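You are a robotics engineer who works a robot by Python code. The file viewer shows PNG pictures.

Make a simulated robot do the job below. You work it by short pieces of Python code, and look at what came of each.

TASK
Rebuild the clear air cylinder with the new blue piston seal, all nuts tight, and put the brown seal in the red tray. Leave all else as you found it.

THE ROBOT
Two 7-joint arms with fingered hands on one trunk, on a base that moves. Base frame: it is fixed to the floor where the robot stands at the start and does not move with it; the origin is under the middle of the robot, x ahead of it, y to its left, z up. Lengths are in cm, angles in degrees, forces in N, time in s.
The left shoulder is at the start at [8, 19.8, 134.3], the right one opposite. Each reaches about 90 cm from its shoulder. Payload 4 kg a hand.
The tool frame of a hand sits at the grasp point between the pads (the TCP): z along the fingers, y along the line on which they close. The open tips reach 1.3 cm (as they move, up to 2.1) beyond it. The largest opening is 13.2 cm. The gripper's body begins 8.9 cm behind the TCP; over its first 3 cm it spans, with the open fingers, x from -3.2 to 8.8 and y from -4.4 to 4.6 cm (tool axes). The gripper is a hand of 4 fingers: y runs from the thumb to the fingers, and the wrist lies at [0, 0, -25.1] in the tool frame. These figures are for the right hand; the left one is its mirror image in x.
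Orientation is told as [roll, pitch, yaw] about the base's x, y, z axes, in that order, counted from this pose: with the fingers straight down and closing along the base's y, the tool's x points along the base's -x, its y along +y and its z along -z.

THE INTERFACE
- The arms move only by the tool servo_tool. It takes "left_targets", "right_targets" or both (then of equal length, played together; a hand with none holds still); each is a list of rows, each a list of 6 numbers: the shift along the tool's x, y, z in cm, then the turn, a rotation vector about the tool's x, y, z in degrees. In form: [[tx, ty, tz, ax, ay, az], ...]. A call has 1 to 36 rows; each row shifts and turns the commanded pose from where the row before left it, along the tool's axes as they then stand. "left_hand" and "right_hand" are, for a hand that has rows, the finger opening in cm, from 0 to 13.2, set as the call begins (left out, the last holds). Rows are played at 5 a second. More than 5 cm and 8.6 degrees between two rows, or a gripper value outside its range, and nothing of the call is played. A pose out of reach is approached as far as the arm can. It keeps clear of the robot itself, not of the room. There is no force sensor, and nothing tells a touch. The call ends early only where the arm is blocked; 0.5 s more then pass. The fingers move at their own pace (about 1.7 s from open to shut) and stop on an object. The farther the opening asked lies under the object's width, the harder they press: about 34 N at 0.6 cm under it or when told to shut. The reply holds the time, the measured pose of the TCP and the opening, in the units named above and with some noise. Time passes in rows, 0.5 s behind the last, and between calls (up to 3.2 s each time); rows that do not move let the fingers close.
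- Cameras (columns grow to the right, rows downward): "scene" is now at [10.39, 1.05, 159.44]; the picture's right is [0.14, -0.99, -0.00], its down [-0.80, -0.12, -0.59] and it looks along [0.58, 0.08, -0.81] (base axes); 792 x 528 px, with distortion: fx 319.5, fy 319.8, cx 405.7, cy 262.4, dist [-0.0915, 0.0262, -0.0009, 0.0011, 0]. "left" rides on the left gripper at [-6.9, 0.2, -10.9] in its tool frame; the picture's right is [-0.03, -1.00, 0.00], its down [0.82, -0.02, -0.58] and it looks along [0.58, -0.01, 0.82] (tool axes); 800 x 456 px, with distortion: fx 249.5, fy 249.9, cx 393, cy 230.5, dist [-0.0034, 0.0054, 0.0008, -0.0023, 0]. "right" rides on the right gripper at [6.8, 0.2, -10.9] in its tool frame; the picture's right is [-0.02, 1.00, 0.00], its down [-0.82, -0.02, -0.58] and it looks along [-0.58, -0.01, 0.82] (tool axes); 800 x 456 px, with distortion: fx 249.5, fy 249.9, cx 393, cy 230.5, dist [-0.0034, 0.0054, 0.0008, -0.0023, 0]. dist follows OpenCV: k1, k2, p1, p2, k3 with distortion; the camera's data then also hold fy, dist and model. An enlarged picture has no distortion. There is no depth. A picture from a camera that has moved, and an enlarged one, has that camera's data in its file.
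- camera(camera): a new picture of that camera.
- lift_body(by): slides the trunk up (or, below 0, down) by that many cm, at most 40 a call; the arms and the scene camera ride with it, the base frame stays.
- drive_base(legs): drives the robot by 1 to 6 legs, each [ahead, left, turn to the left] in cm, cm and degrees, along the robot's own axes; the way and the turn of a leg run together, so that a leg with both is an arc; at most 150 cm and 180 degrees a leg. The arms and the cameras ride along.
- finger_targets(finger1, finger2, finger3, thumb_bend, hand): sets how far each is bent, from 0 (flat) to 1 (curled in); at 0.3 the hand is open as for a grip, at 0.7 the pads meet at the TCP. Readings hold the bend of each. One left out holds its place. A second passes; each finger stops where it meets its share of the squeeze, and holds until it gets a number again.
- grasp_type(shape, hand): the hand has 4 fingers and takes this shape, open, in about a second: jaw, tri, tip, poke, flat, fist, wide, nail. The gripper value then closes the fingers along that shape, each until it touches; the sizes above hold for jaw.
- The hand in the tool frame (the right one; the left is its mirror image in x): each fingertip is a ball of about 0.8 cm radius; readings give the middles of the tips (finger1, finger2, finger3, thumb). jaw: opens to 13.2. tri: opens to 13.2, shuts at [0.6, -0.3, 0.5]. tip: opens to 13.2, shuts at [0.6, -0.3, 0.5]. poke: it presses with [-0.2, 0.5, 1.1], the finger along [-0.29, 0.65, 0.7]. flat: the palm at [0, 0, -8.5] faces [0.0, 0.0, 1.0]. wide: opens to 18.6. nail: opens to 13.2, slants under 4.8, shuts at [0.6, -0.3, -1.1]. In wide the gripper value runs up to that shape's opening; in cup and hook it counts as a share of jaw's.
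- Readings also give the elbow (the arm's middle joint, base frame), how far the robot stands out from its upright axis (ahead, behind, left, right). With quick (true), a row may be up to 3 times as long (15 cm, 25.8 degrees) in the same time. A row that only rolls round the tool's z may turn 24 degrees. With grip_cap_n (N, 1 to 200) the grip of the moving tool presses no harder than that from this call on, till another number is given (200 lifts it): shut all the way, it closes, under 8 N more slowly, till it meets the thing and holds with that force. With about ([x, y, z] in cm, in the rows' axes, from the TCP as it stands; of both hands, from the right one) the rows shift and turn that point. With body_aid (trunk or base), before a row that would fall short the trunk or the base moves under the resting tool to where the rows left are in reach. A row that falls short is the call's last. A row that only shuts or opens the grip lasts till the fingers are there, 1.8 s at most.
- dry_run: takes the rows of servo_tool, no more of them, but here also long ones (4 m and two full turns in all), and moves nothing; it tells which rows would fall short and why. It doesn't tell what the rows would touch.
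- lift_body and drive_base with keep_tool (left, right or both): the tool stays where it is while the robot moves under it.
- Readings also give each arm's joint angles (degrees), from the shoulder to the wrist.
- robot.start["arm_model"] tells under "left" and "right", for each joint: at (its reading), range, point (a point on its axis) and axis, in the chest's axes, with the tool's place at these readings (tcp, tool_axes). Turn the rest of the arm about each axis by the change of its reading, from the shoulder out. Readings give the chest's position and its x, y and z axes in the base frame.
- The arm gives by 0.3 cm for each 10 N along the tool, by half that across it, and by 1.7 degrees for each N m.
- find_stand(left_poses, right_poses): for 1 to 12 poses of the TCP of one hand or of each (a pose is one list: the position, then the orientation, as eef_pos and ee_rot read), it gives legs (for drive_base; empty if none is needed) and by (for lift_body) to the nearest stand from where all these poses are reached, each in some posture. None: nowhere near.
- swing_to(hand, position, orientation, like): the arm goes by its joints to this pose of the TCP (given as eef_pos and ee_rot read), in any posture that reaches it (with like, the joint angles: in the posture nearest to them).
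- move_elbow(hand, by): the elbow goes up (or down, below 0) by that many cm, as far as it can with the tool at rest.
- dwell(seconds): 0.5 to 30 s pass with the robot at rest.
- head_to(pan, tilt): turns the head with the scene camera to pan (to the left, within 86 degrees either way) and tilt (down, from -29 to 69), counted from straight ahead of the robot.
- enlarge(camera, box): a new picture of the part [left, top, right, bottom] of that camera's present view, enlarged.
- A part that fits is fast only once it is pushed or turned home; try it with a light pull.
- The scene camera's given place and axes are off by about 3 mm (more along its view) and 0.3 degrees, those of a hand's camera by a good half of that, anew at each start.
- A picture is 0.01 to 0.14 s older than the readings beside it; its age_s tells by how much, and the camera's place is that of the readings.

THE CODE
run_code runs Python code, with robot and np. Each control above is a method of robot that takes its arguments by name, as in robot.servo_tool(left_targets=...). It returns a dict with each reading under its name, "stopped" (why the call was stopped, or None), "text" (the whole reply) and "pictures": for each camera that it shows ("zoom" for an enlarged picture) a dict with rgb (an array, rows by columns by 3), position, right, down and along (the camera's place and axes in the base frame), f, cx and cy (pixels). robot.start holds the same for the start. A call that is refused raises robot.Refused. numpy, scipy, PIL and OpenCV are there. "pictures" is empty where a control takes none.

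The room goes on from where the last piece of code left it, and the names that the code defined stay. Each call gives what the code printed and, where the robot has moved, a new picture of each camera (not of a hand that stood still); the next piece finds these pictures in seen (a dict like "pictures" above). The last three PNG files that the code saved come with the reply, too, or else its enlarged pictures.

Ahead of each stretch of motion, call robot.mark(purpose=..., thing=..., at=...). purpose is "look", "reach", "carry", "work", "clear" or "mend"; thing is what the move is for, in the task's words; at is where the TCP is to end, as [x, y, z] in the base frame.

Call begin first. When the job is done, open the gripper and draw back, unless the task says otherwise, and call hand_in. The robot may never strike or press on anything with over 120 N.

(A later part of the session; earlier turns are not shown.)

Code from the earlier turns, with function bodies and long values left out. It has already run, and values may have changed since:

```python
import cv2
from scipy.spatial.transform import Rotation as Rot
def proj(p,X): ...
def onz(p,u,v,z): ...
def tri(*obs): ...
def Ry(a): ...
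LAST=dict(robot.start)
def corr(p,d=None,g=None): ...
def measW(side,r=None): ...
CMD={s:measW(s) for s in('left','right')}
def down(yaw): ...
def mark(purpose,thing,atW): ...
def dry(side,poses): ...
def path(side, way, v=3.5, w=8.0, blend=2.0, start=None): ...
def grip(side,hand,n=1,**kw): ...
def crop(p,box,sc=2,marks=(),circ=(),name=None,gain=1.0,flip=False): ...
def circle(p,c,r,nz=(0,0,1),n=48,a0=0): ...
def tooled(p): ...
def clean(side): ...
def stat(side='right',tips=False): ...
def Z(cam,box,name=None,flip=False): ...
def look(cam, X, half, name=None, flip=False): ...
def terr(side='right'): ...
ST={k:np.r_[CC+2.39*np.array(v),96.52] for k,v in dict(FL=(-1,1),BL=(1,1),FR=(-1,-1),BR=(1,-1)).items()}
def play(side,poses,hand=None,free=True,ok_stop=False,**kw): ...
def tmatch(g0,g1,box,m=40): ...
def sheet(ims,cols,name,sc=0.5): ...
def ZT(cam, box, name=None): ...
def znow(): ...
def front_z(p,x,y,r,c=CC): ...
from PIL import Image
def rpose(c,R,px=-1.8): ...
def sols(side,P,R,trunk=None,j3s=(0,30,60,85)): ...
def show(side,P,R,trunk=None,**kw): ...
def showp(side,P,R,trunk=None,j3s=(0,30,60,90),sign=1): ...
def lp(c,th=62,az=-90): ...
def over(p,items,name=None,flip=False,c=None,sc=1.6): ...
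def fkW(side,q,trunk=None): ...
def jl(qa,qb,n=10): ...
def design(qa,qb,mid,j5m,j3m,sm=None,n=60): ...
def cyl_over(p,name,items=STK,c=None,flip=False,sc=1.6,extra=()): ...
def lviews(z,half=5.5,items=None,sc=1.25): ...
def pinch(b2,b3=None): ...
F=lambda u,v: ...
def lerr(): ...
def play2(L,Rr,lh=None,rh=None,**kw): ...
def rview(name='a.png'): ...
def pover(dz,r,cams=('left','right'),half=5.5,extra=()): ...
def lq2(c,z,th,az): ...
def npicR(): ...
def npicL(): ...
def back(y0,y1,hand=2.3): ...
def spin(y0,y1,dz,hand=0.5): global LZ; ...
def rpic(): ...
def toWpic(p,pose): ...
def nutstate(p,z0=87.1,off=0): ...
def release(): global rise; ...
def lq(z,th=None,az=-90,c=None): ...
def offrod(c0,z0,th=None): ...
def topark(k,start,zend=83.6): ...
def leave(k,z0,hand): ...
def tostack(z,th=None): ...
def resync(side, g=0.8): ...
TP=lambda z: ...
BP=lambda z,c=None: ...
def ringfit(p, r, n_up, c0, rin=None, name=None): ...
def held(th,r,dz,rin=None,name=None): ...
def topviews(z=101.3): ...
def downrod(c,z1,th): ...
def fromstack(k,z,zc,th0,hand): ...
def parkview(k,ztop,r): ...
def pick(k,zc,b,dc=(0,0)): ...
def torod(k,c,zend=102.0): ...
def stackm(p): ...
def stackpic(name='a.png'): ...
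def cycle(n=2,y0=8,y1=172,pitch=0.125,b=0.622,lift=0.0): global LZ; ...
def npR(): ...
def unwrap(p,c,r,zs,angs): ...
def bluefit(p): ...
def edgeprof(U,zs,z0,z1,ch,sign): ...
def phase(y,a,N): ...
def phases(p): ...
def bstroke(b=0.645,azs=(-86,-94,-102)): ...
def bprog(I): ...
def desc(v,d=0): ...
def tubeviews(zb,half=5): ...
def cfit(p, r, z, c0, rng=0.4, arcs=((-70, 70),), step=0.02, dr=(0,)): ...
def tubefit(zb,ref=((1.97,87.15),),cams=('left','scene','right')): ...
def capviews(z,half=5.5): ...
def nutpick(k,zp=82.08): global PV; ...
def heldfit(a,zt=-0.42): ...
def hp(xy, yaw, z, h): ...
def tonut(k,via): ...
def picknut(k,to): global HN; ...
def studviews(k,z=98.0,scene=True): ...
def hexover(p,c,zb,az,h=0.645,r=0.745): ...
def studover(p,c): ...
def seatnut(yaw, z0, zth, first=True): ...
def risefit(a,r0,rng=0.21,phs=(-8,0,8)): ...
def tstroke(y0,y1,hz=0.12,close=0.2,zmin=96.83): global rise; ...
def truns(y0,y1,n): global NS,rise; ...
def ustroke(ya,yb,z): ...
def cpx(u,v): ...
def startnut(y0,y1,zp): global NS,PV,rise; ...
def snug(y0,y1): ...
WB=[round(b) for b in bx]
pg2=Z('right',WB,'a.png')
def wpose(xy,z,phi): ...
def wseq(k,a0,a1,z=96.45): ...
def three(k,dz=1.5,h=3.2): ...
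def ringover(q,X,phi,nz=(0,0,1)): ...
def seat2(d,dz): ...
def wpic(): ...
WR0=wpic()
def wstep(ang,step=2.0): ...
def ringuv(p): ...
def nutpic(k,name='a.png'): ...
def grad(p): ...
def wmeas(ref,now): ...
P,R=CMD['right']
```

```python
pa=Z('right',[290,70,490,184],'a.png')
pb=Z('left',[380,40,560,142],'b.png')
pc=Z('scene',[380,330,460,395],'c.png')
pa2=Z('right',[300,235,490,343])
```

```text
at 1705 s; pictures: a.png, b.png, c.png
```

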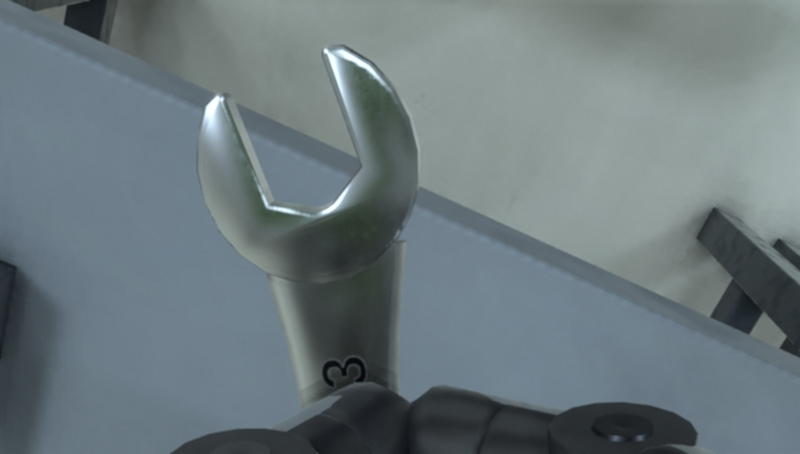

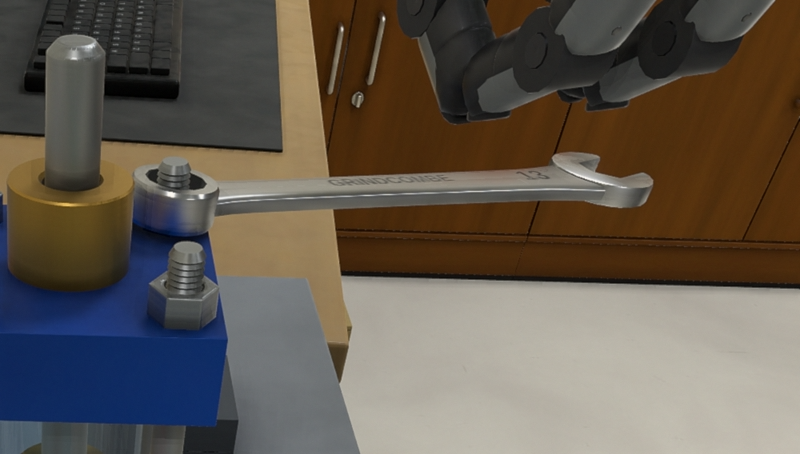

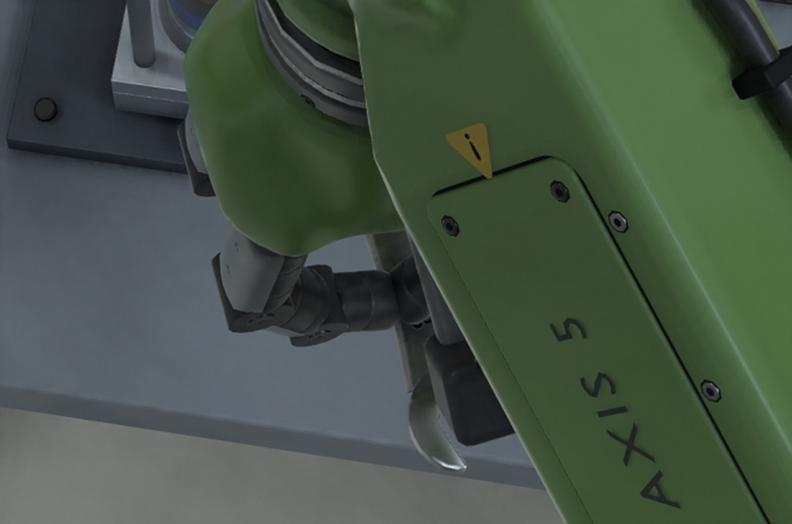

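```python
pb2=Z('left',[440,45,540,102],'b.png')
Image.fromarray(pa2['rgb']).save('a.png')
pb3=Z('left',[395,55,495,112],'c.png')
```

```text
at 1705 s; pictures: b.png, a.png, c.png
```

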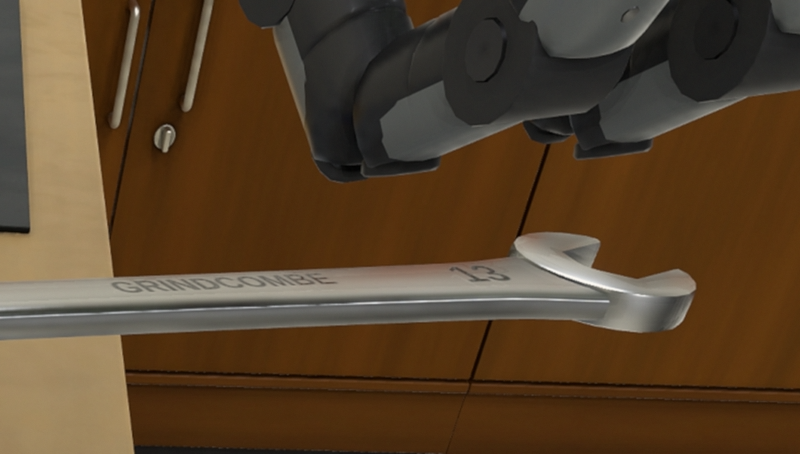

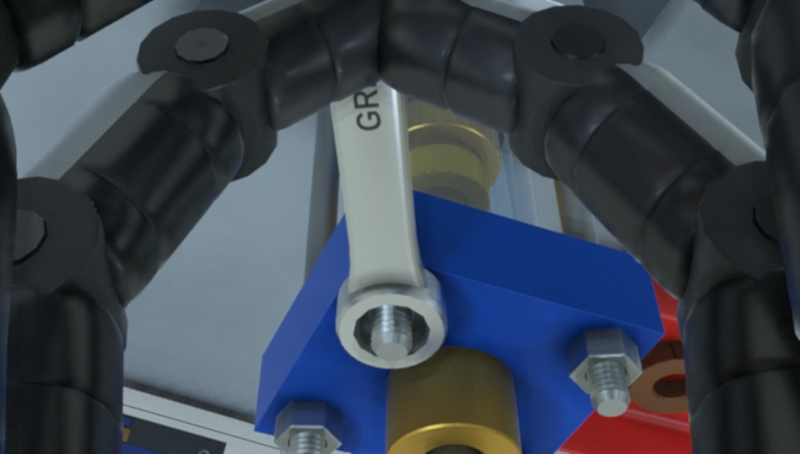

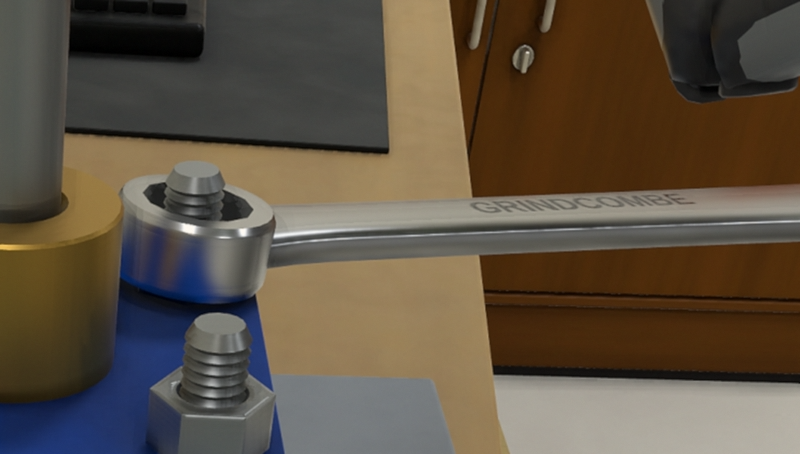

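```python
P,R=clean('right')
pts={'tip':((pa2,392,351),(pb3,196,168)),'FLtip':((pa2,612,408),(pb3,218,323)),'ring':((pa2,390,326),(pb3,196,203)),'G':((pa2,368,121),(pb3,485,207)),'3':((pa,345,371),(pb2,490,273)),'jawN':((pa,333,48),(pb2,680,271)),'jawF':((pa,222,95),(pb2,597,240))}
XS={}
for k,o in pts.items():
    X,e=tri(*o);XS[k]=X;print(k,X,e,'tool',R.T@(X-P))
print('d ring-G',np.linalg.norm(XS['ring']-XS['G']),'ring-3',np.linalg.norm(XS['ring']-XS['3']))
d=XS['3']-XS['G'];print('droop',np.degrees(np.arctan2(d[2],np.hypot(*d[:2]))),'phi',np.degrees(np.arctan2(d[1],d[0])))
d=XS['3']-XS['ring'];print('droop',np.degrees(np.arctan2(d[2]+0.12,np.hypot(*d[:2]))),'phi',np.degrees(np.arctan2(d[1],d[0])))
print(LAST['right_fingertips'])
```

```text
tip [-2.28 -2.44 97.91] [0.1, 0.1] tool [-10.21  -0.26   1.32]
FLtip [-2.24  2.36 97.91] [0.09, 0.09] tool [-12.2    4.1    1.31]
ring [-2.35 -2.52 97.45] [0.08, 0.08] tool [-10.11  -0.31   1.78]
G [-6.63 -4.68 96.78] [0.11, 0.11] tool [-5.32 -0.54  2.44]
3 [-13.03  -7.98  95.96] [0.08, 0.08] tool [ 1.87 -0.95  3.24]
jawN [-16.75  -9.57  95.52] [0.05, 0.05] tool [ 5.92 -0.89  3.66]
jawF [-15.72 -10.72  95.57] [0.06, 0.06] tool [ 5.44 -2.36  3.62]
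d ring-G 4.8375034564982045 ring-3 12.080106740483235
droop -6.543308920599239 phi -152.72445911871262
droop -6.547833681074573 phi -152.92906797756183
[[1.83, 0.38, 0.2], [-1.71, 0.35, 0.15], [-1.79, -0.7, 0.41], [1.93, -0.65, 0.29]]
at 1705 s; pictures: none, as the robot has not moved
```

```python
resync('right',0.8)
phi=-152.85;Rg=down(phi+180)@Ry(-6.55)
hx=Rg[:,0];print(hx,(XS['3']-XS['G'])/np.linalg.norm(XS['3']-XS['G']))
top=XS['3']-hx*(12.08-10.2)
Pg=top-Rg[:,2]*0.2;print(Pg)
mark('mend','wrench',Pg)
P,R=CMD['right']
ps=path('right',[(P,R),(Pg+[0,0,1.9],Rg),(Pg,Rg)],v=0.7,w=2.5,blend=1.5)
print(len(ps));dry('right',ps)
```

```text
[-0.88 -0.45 -0.11] [-0.88 -0.46 -0.11]
[-11.38  -7.14  96.37]
8
every row is in reach
at 1705 s; pictures: scene
```

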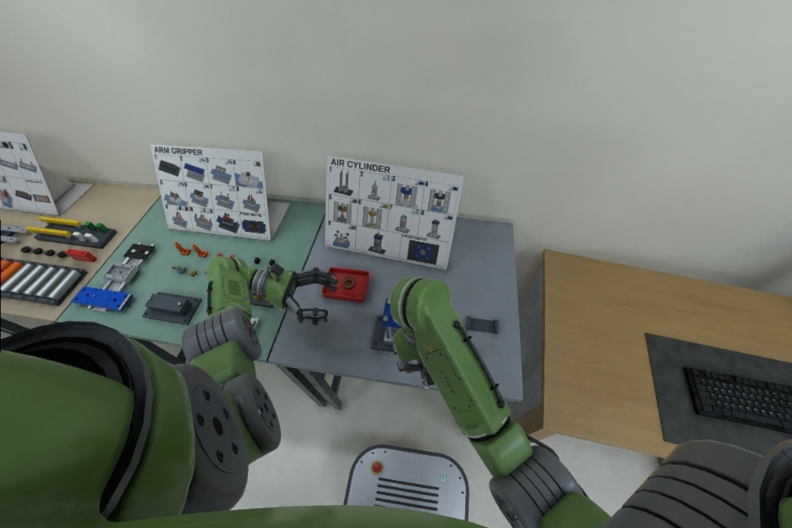

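```python
play('right',ps,hand=3.0,free=False)
stat('right',True)
W1=wpic();print(wmeas(WR0,W1))
sheet([WR0[0]['rgb'],W1[0]['rgb'],WR0[1]['rgb'],W1[1]['rgb']],2,'a.png',0.9)
pb=Z('left',[400,45,540,125],'b.png')
```

```text
right t 1707.4 pos [-11.3   -7.3   96.28] rpy [ 0.07 -6.46 27.1 ] err [ 0.09 -0.17 -0.09] [ 0.02  0.12 -0.05] open 2.96 j [-39. -29.  50.  93. 127. 137.  50.] trunk 141.46 stop None
  tips [[1.77, 2.31, 0.5], [-1.81, 2.3, 0.48], [-1.81, -2.35, 0.51], [1.86, -2.29, 0.5]] [0.61, 0.61, 0.61, 0.61]
[-0.15  0.18  0.86] [-0.05 -0.05  0.54] [0.12 0.1  0.64]
at 1707 s; pictures: scene, right, a.png, b.png
```

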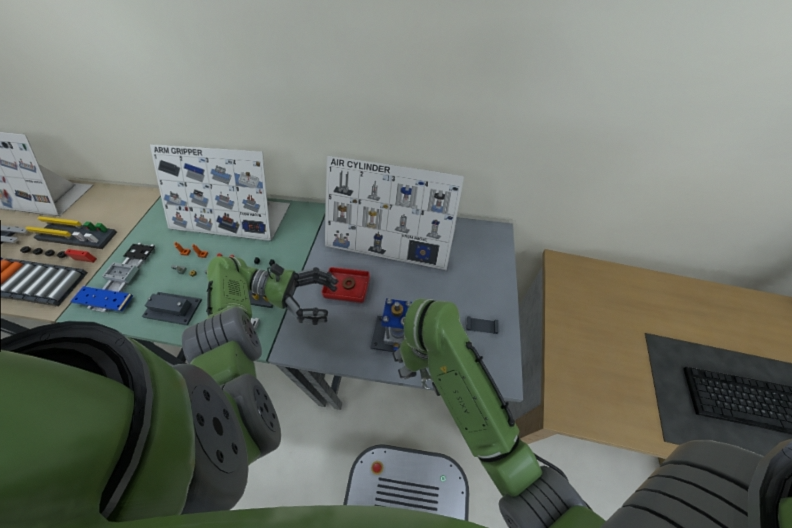

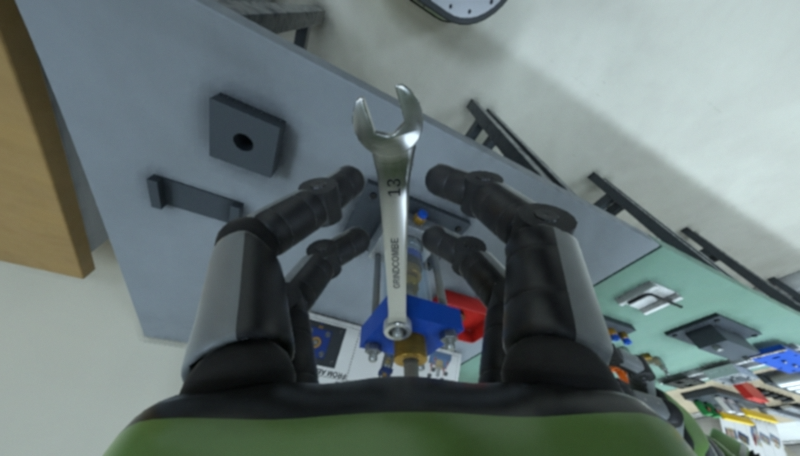

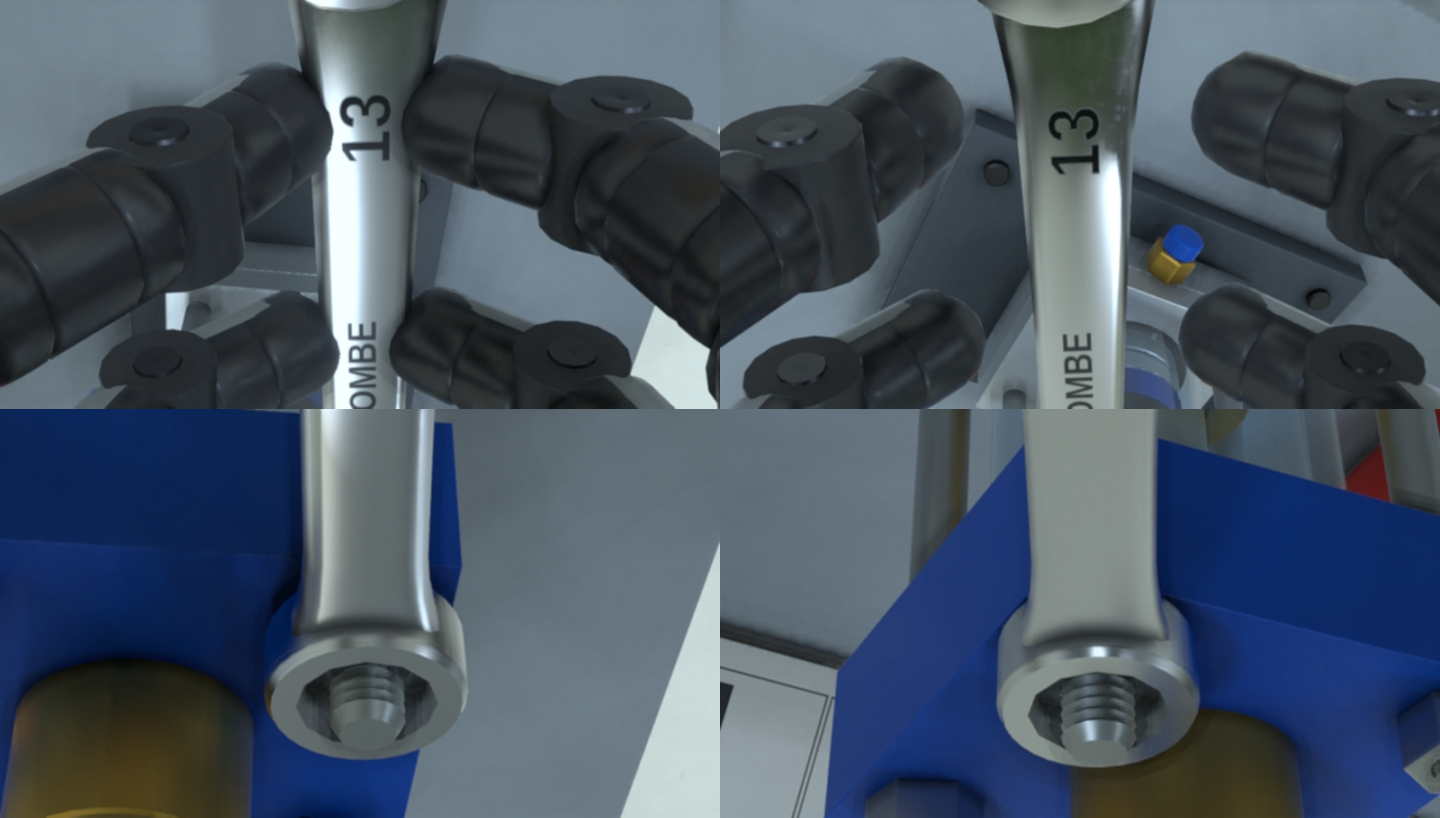

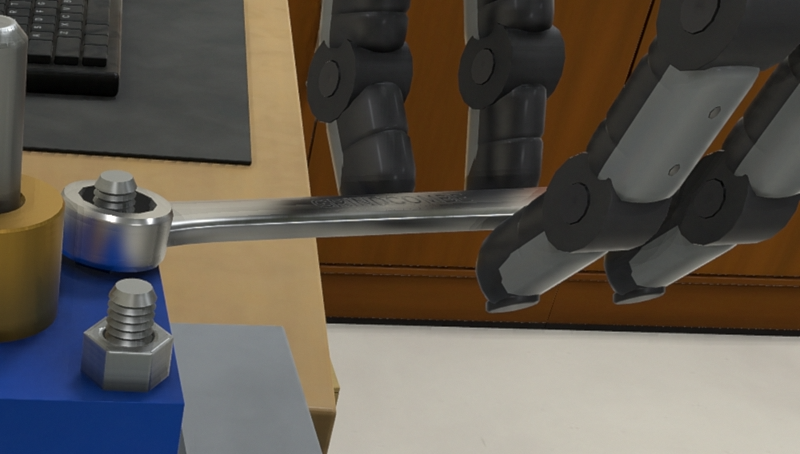

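```python
from scipy.optimize import least_squares
def hp_(p):
    g=np.log(cv2.cvtColor(p['rgb'],cv2.COLOR_RGB2GRAY).astype(np.float32)+15)
    return cv2.GaussianBlur(g,(0,0),0.8)-cv2.morphologyEx(cv2.GaussianBlur(g,(0,0),0.8),cv2.MORPH_CLOSE,np.ones((11,11),np.uint8))
pg2T=corr(tooled(pg2))
def feats(ref,now,boxes,z0,fn=hp_,m=30):
    out=[]
    for b in boxes:
        d,s=tmatch(fn(ref),fn(now),b,m);u,v=(b[0]+b[2])/2,(b[1]+b[3])/2
        out.append((onz(ref,u,v,z0),now,np.array([u,v])+d,s))
    return out
BXS=[(380,90,428,122),(380,120,428,150),(384,266,416,305),(384,305,416,345),(384,345,416,385),(384,385,416,425)]
def resect(ringuv_now=None,show=True):
    n0=ZT('right',WB);n1=ZT('right',[345,290,445,347])
    F=feats(pg2T,n0,BXS,0.32)
    if ringuv_now is None:
        u,v=proj(WR0[1],[-10.28,-0.17,0.2]).astype(int);F+=feats(WR0[1],n1,[(u-110,v-70,u+110,v+70)],0.2,grad,70)
    else: F.append((np.array([-10.28,-0.17,0.2]),n1,np.array(ringuv_now,float),1))
    def res(q):
        Rq=Rot.from_rotvec(np.radians([0,q[3],q[4]])).as_matrix()
        return np.concatenate([(proj(p,Rq@X+q[:3])-uv)*734/p['f']*(s>0.5) for X,p,uv,s in F])
    o=least_squares(res,np.zeros(5));
    if show: print('scores',[f[3] for f in F],'res',np.round(o.fun,1))
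    Rq=Rot.from_rotvec(np.radians([0,o.x[3],o.x[4]])).as_matrix()
    print('shift',o.x[:3],'pitch,yaw',o.x[3:],'ring',Rq@np.array([-10.28,-0.17,0.2])+o.x[:3])
    return o.x,n0,n1
x,n0,n1=resect()
print(proj(WR0[1],[-10.28,-0.17,0.2]))
sheet([pg2['rgb'][:,250:550],n0['rgb'][:,250:550]],2,'a.png',1.5)
sheet([WR0[1]['rgb'][200:420,280:560],n1['rgb'][200:420,280:560]],2,'b.png',2.5)
```

```text
scores [0.97, 0.97, 0.93, 0.89, 0.92, 0.9, 0.65] res [ 0.3 -0.1  0.4 -0.  -0.2  0.3 -0.4  0.  -0.3 -0.1 -0.8 -0.3  0.9  0.1]
shift [-0.11 -0.12 -0.18] pitch,yaw [ 0.82 -1.51] ring [-10.39  -0.02   0.16]
[401.68 323.29]
at 1707 s; pictures: a.png, b.png
```

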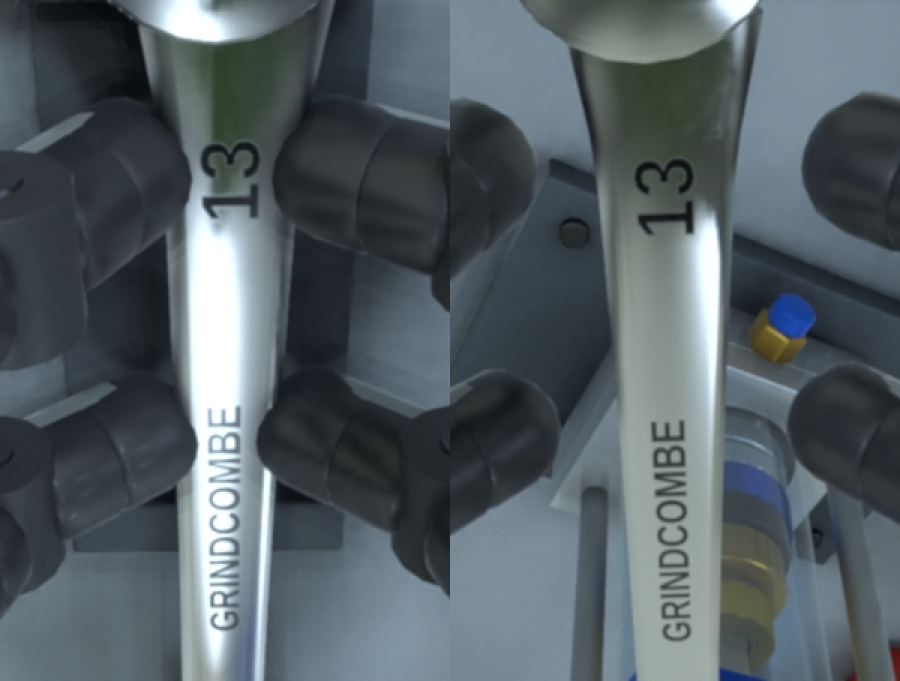

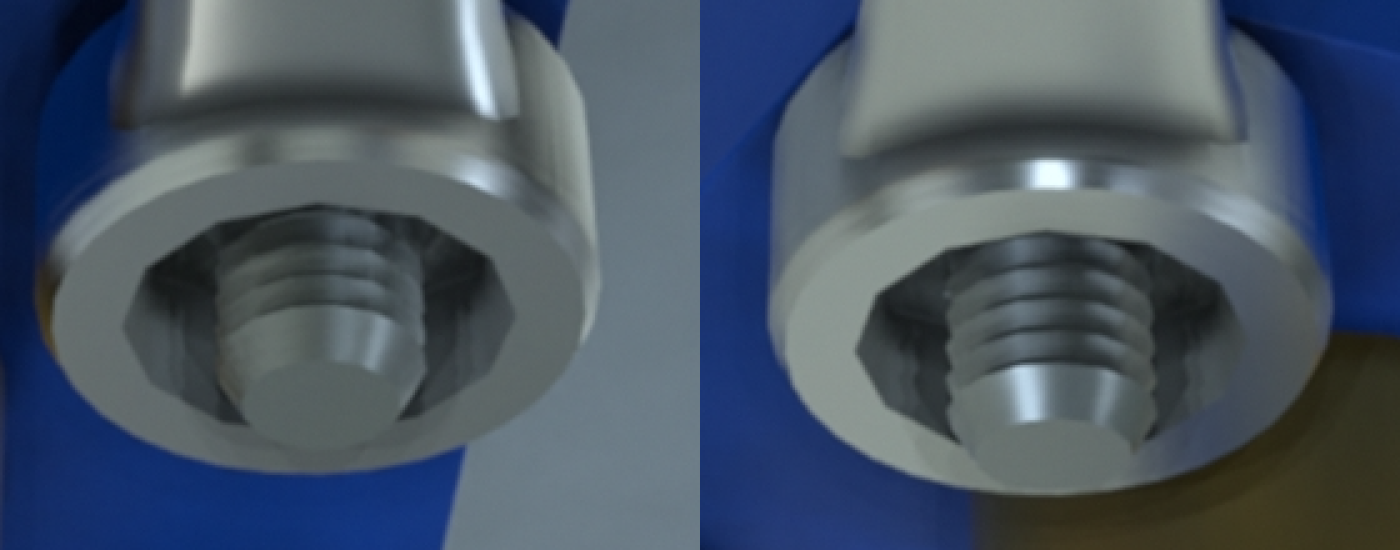

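```python
grip('right',0,1,grip_cap_n=12)
stat('right',True)
x,n0,n1=resect()
Image.fromarray(n0['rgb']).save('a.png')
pb=Z('left',[400,45,540,125],'b.png')
```

```text
right t 1708.7 pos [-11.27  -7.3   96.26] rpy [ 0.04 -6.47 27.1 ] err [ 0.11 -0.17 -0.11] [-0.    0.09 -0.04] open 1.04 j [-39. -29.  50.  93. 127. 137.  50.] trunk 141.46 stop None
  tips [[1.78, 1.33, 0.54], [-1.81, 1.26, 0.54], [-1.79, -1.2, 0.48], [1.89, -1.24, 0.5]] [0.67, 0.67, 0.68, 0.67]
scores [0.99, 0.96, 0.93, 0.88, 0.92, 0.93, 0.68] res [ 0.4 -0.   0.4 -0.1 -0.2  0.2 -0.4  0.1 -0.4 -0.1 -0.8 -0.2  1.   0.1]
shift [-0.07 -0.08  0.03] pitch,yaw [-0.53 -1.29] ring [-10.36  -0.02   0.14]
at 1709 s; pictures: scene, right, a.png, b.png
```

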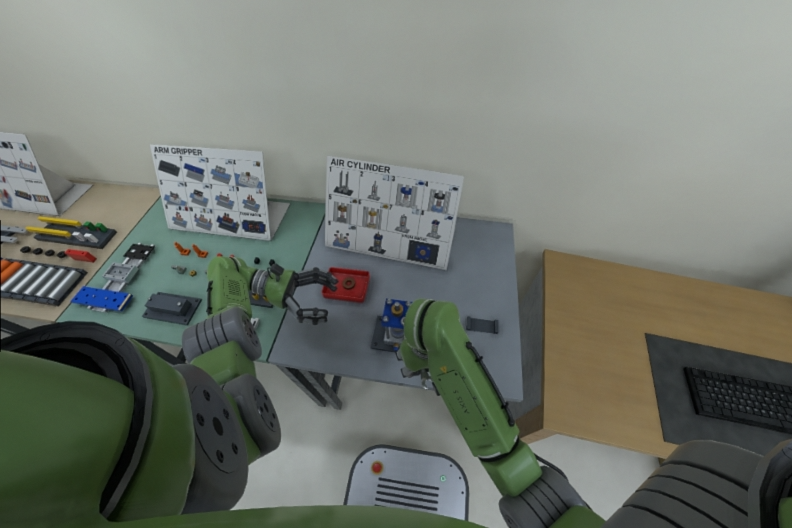

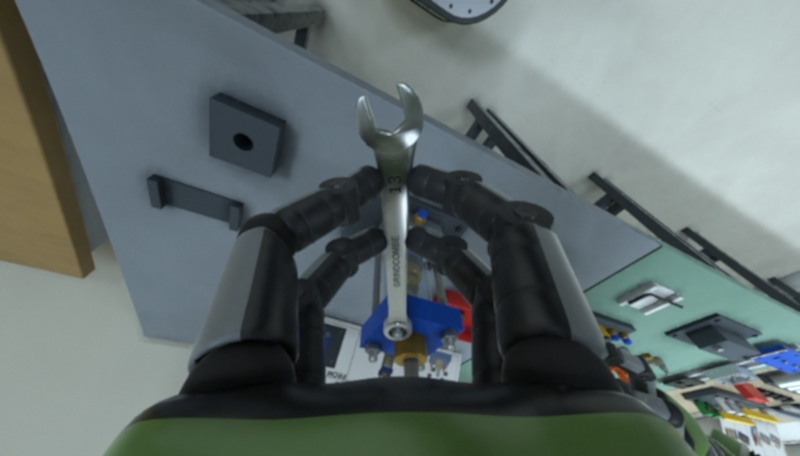

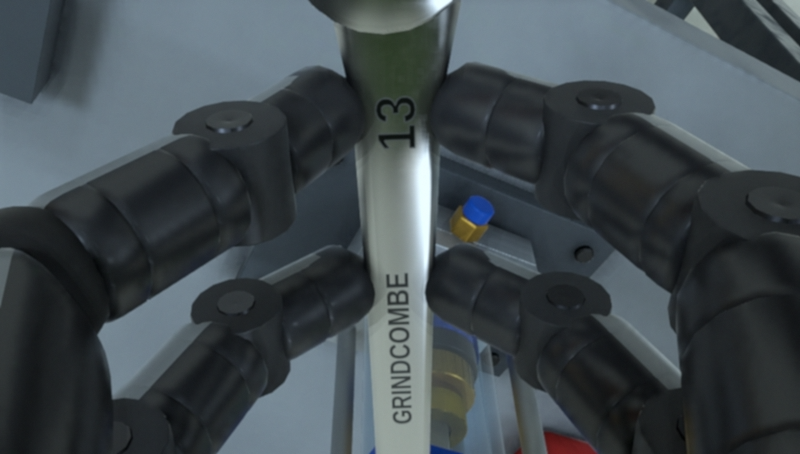

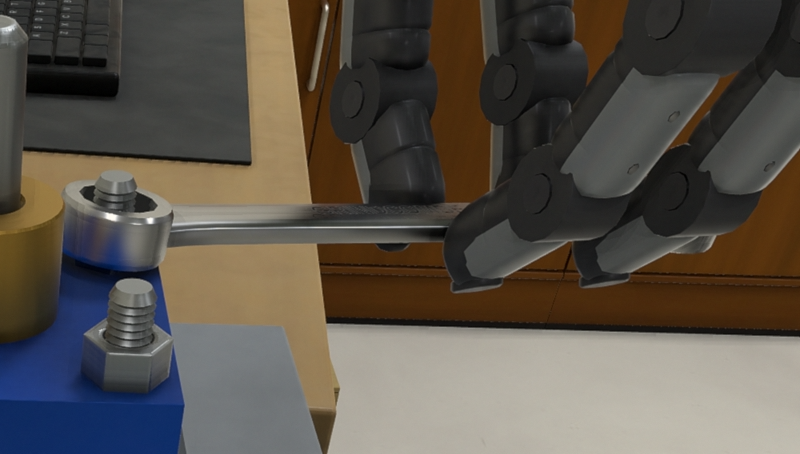

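```python
P,R=clean('right');tips=np.array(LAST['right_fingertips'])
pb=look('left',P+R@[-1.5,0,0.3],4.5)
def ball(p,X,r=0.8):
    d=X-p['position'];return circle(p,X,r,d/np.linalg.norm(d))
C=[ball(pb,P+R@t) for t in tips]
C+=[proj(pb,[P+R@[x,y,z] for x in(-6,2)]) for y,z in((0,0.35),)]
crop(pb,(0,0,800,454),1.6,circ=C,gain=2.0,name='a.png')
crop(pb,(0,0,800,454),1.6,gain=2.0,name='b.png')
crop(n0,(250,40,550,340),3,circ=[ball(n0,t) for t in tips],gain=1.8,name='c.png')
```

```text
at 1709 s; pictures: a.png, b.png, c.png
```

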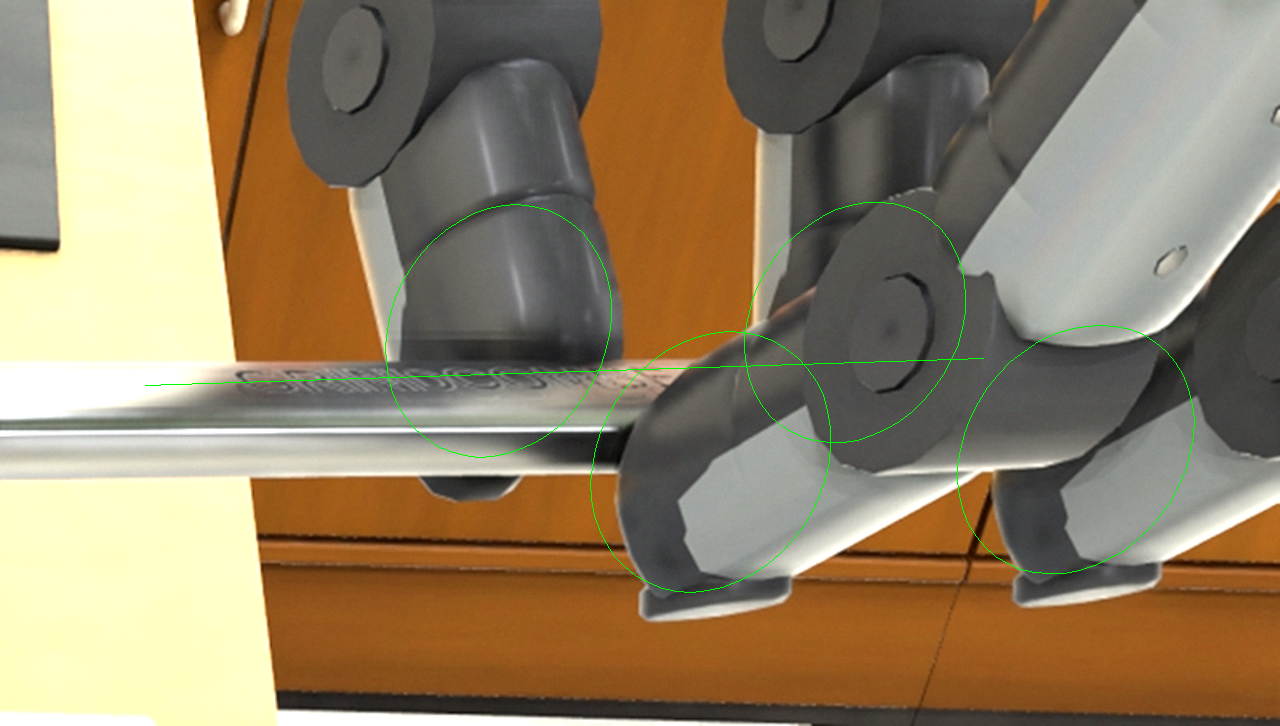

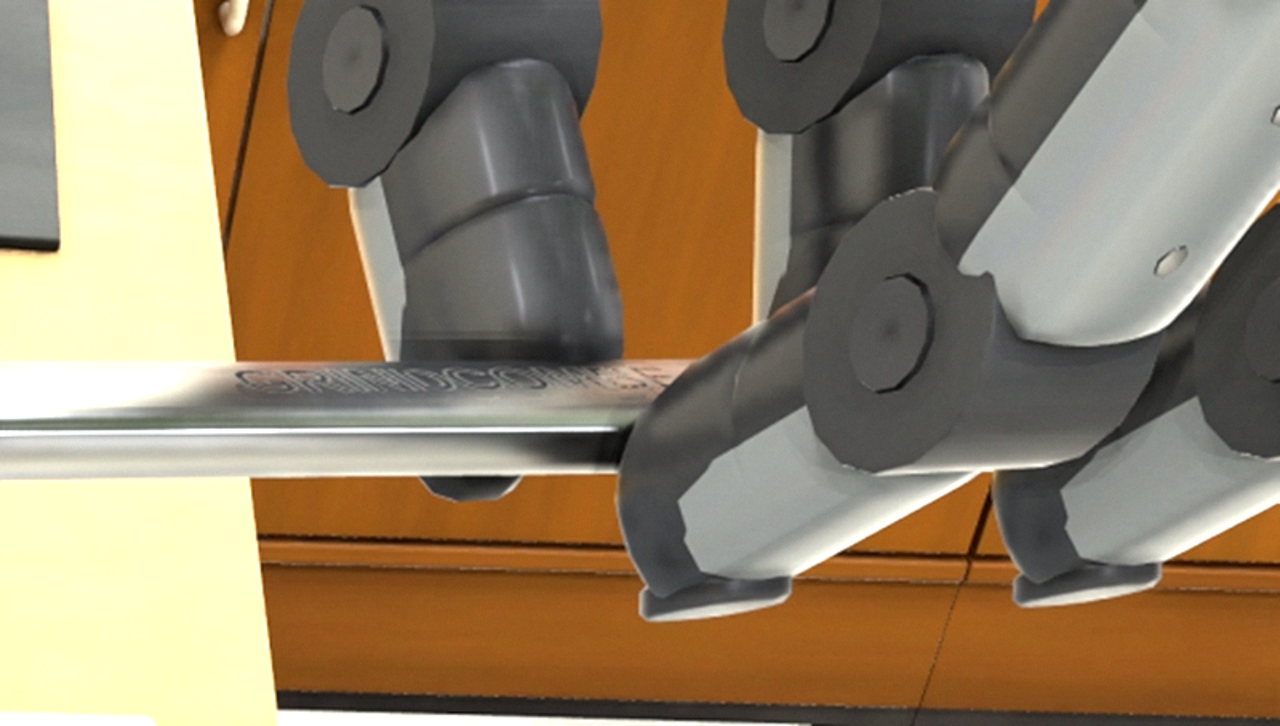

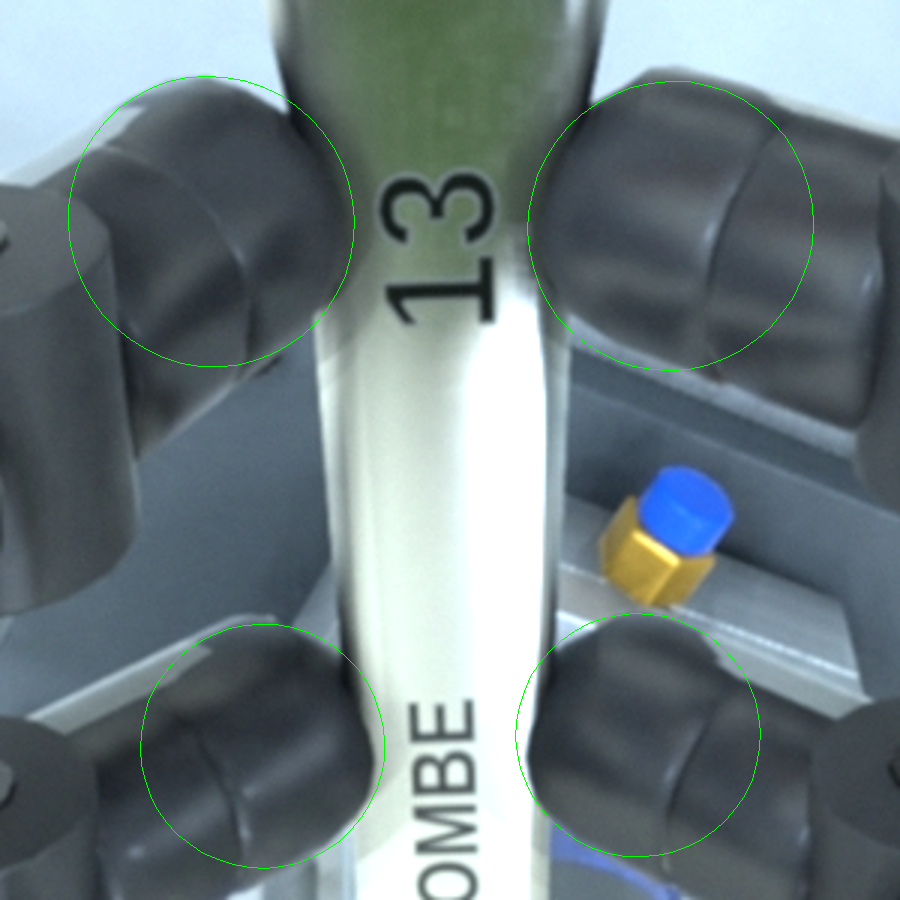

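```python
P,R=CMD['right']
R2=R@Ry(-1.0);P2=P+R[:,2]*0.17
play('right',[(P,R),(P2,R2)],hand=2.2,free=False)
stat('right',True)
x,n0,n1=resect()
pb=Z('left',[400,45,540,125],'b.png')
```

```text
right t 1710.3 pos [-11.36  -7.21  96.22] rpy [ 0.24 -7.39 27.03] err [ 0.01 -0.08  0.02] [ 0.14  0.25 -0.09] open 2.2 j [-39. -29.  48.  94. 128. 135.  51.] trunk 141.46 stop None
  tips [[1.84, 1.9, 0.47], [-1.76, 1.93, 0.5], [-1.83, -1.95, 0.48], [1.78, -1.81, 0.47]] [0.63, 0.64, 0.63, 0.63]
scores [0.98, 0.95, 0.91, 0.89, 0.89, 0.9, 0.66] res [ 0.4 -0.   0.3 -0.1 -0.2  0.2 -0.4  0.1 -0.4 -0.  -0.8 -0.2  1.   0.1]
shift [-0.08 -0.1  -0.12] pitch,yaw [ 0.22 -1.53] ring [-10.36   0.01   0.12]
at 1710 s; pictures: scene, right, b.png
```

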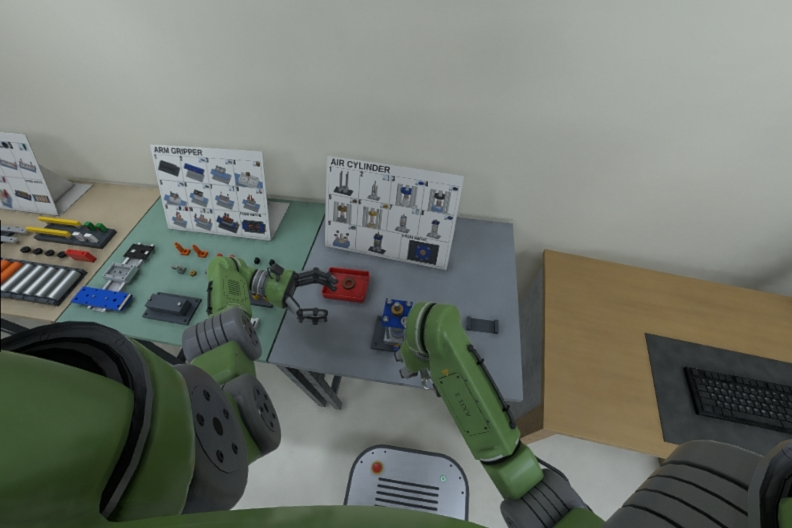

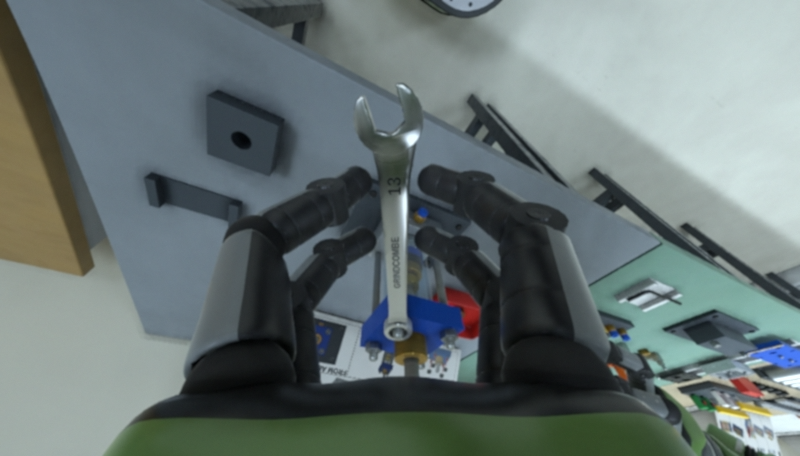

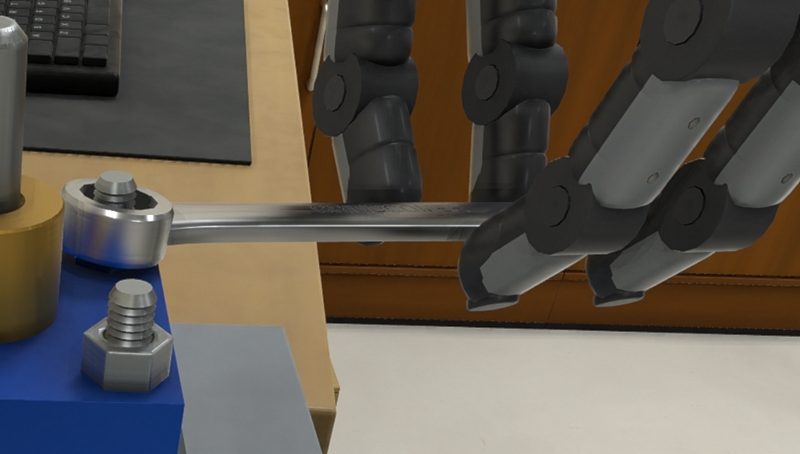

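```python
grip('right',0,1,grip_cap_n=12)
x,n0,n1=resect()
if -0.22<x[2]<-0.05:
    grip('right',0,1,grip_cap_n=200)
    x,n0,n1=resect()
stat('right',True)
Image.fromarray(n0['rgb']).save('a.png')
pb=Z('left',[400,45,540,125],'b.png')
```

```text
scores [0.98, 0.95, 0.91, 0.89, 0.93, 0.93, 0.68] res [ 0.4 -0.   0.4 -0.  -0.2  0.2 -0.4  0.1 -0.4 -0.1 -0.8 -0.2  1.   0. ]
shift [-0.05 -0.1  -0.02] pitch,yaw [-0.33 -1.63] ring [-10.33   0.03   0.12]
right t 1711.4 pos [-11.33  -7.21  96.21] rpy [ 0.25 -7.37 27.03] err [ 0.04 -0.08  0.01] [ 0.14  0.27 -0.08] open 1.19 j [-39. -29.  48.  94. 128. 135.  51.] trunk 141.46 stop None
  tips [[1.78, 1.32, 0.49], [-1.75, 1.2, 0.49], [-1.82, -1.12, 0.47], [1.84, -1.37, 0.54]] [0.67, 0.68, 0.68, 0.66]
at 1711 s; pictures: scene, right, a.png, b.png
```

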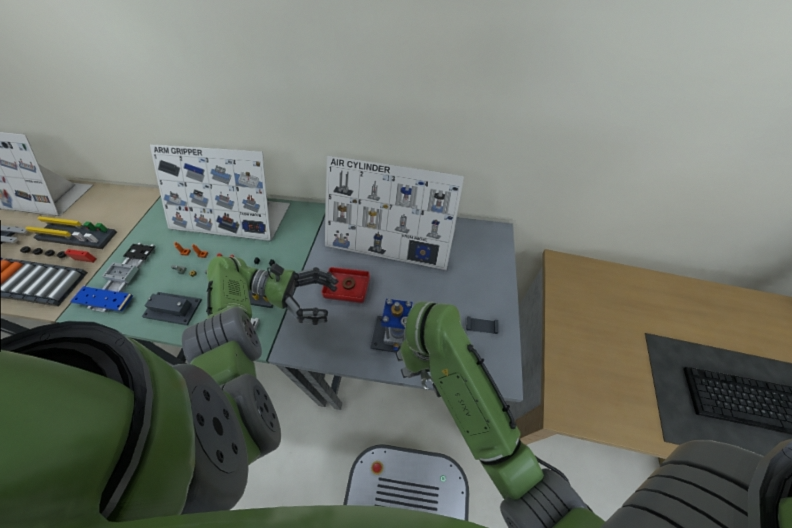

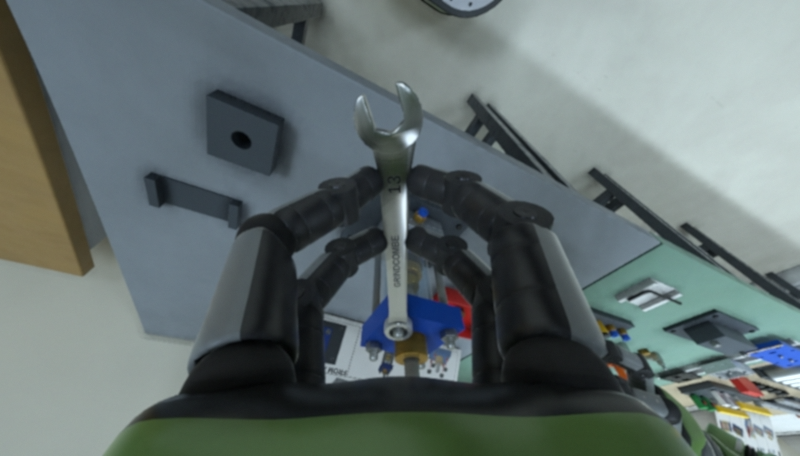

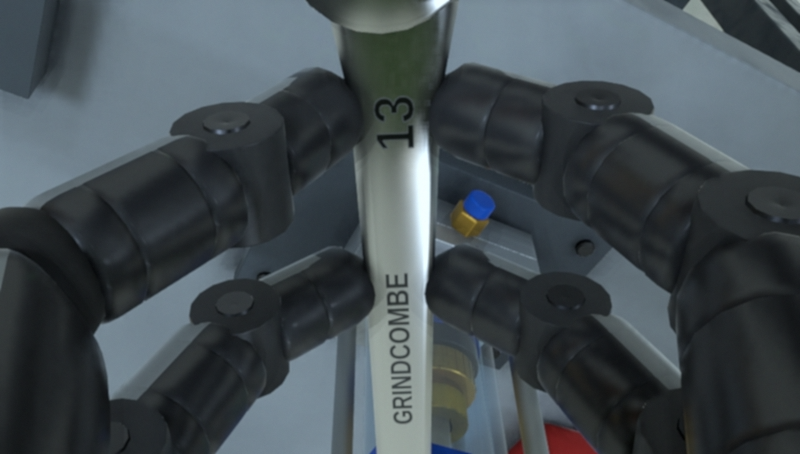

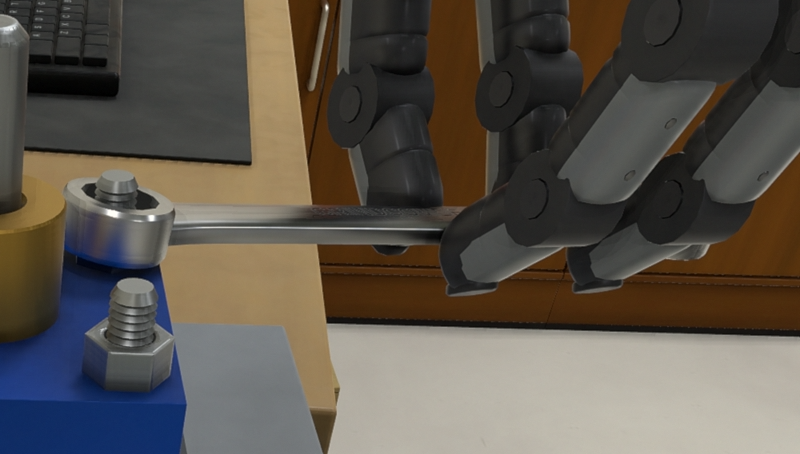

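```python
grip('right',0,1,grip_cap_n=200)
x,n0,n1=resect()
resync('right',0.8)
P,R=CMD['right'];pv=np.array([-10.33,0.03,0.82]);Xp=P+R@pv
ps=[]
for s in (0.2,0.45,0.7,0.9,1):
    Rn=R@Ry(7.7*s);ps.append((Xp+[0,0,0.05*s]-Rn@pv,Rn))
play('right',ps,free=False)
stat('right',True);print(terr(),CMD['right'][1].T@(measW('right')[0]-CMD['right'][0]))
x,n0,n1=resect()
Image.fromarray(n1['rgb']).save('a.png')
pb=Z('left',[400,45,540,125],'b.png')
```

```text
scores [0.97, 0.96, 0.94, 0.88, 0.9, 0.93, 0.68] res [ 0.3 -0.   0.4 -0.  -0.2  0.2 -0.4  0.1 -0.4 -0.1 -0.8 -0.2  1.   0.1]
shift [-0.04 -0.08 -0.09] pitch,yaw [-0.13 -1.21] ring [-10.32  -0.03   0.08]
right t 1713.6 pos [-11.28  -7.21  97.59] rpy [ 0.15  0.09 27.12] err [ 0.06 -0.11 -0.03] [ 0.07 -0.19 -0.  ] open 1.11 j [-38. -28.  58.  82. 119. 149.  40.] trunk 141.52 stop None
  tips [[1.75, 1.12, 0.42], [-1.81, 1.15, 0.37], [-1.73, -1.02, 0.32], [1.82, -1.1, 0.39]] [0.68, 0.68, 0.69, 0.67]
(array([-0.  , -0.12,  0.03]), array([ 0.02, -0.2 , -0.  ])) [0.03 0.02 0.  ]
scores [0.97, 0.97, 0.94, 0.91, 0.92, 0.92, 0.64] res [ 0.4 -0.   0.3 -0.  -0.2  0.1 -0.4  0.1 -0.4 -0.1 -0.8 -0.2  1.   0.1]
shift [-0.03 -0.06 -0.08] pitch,yaw [-0.34 -1.18] ring [-10.31  -0.02   0.06]
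at 1714 s; pictures: scene, right, a.png, b.png
```

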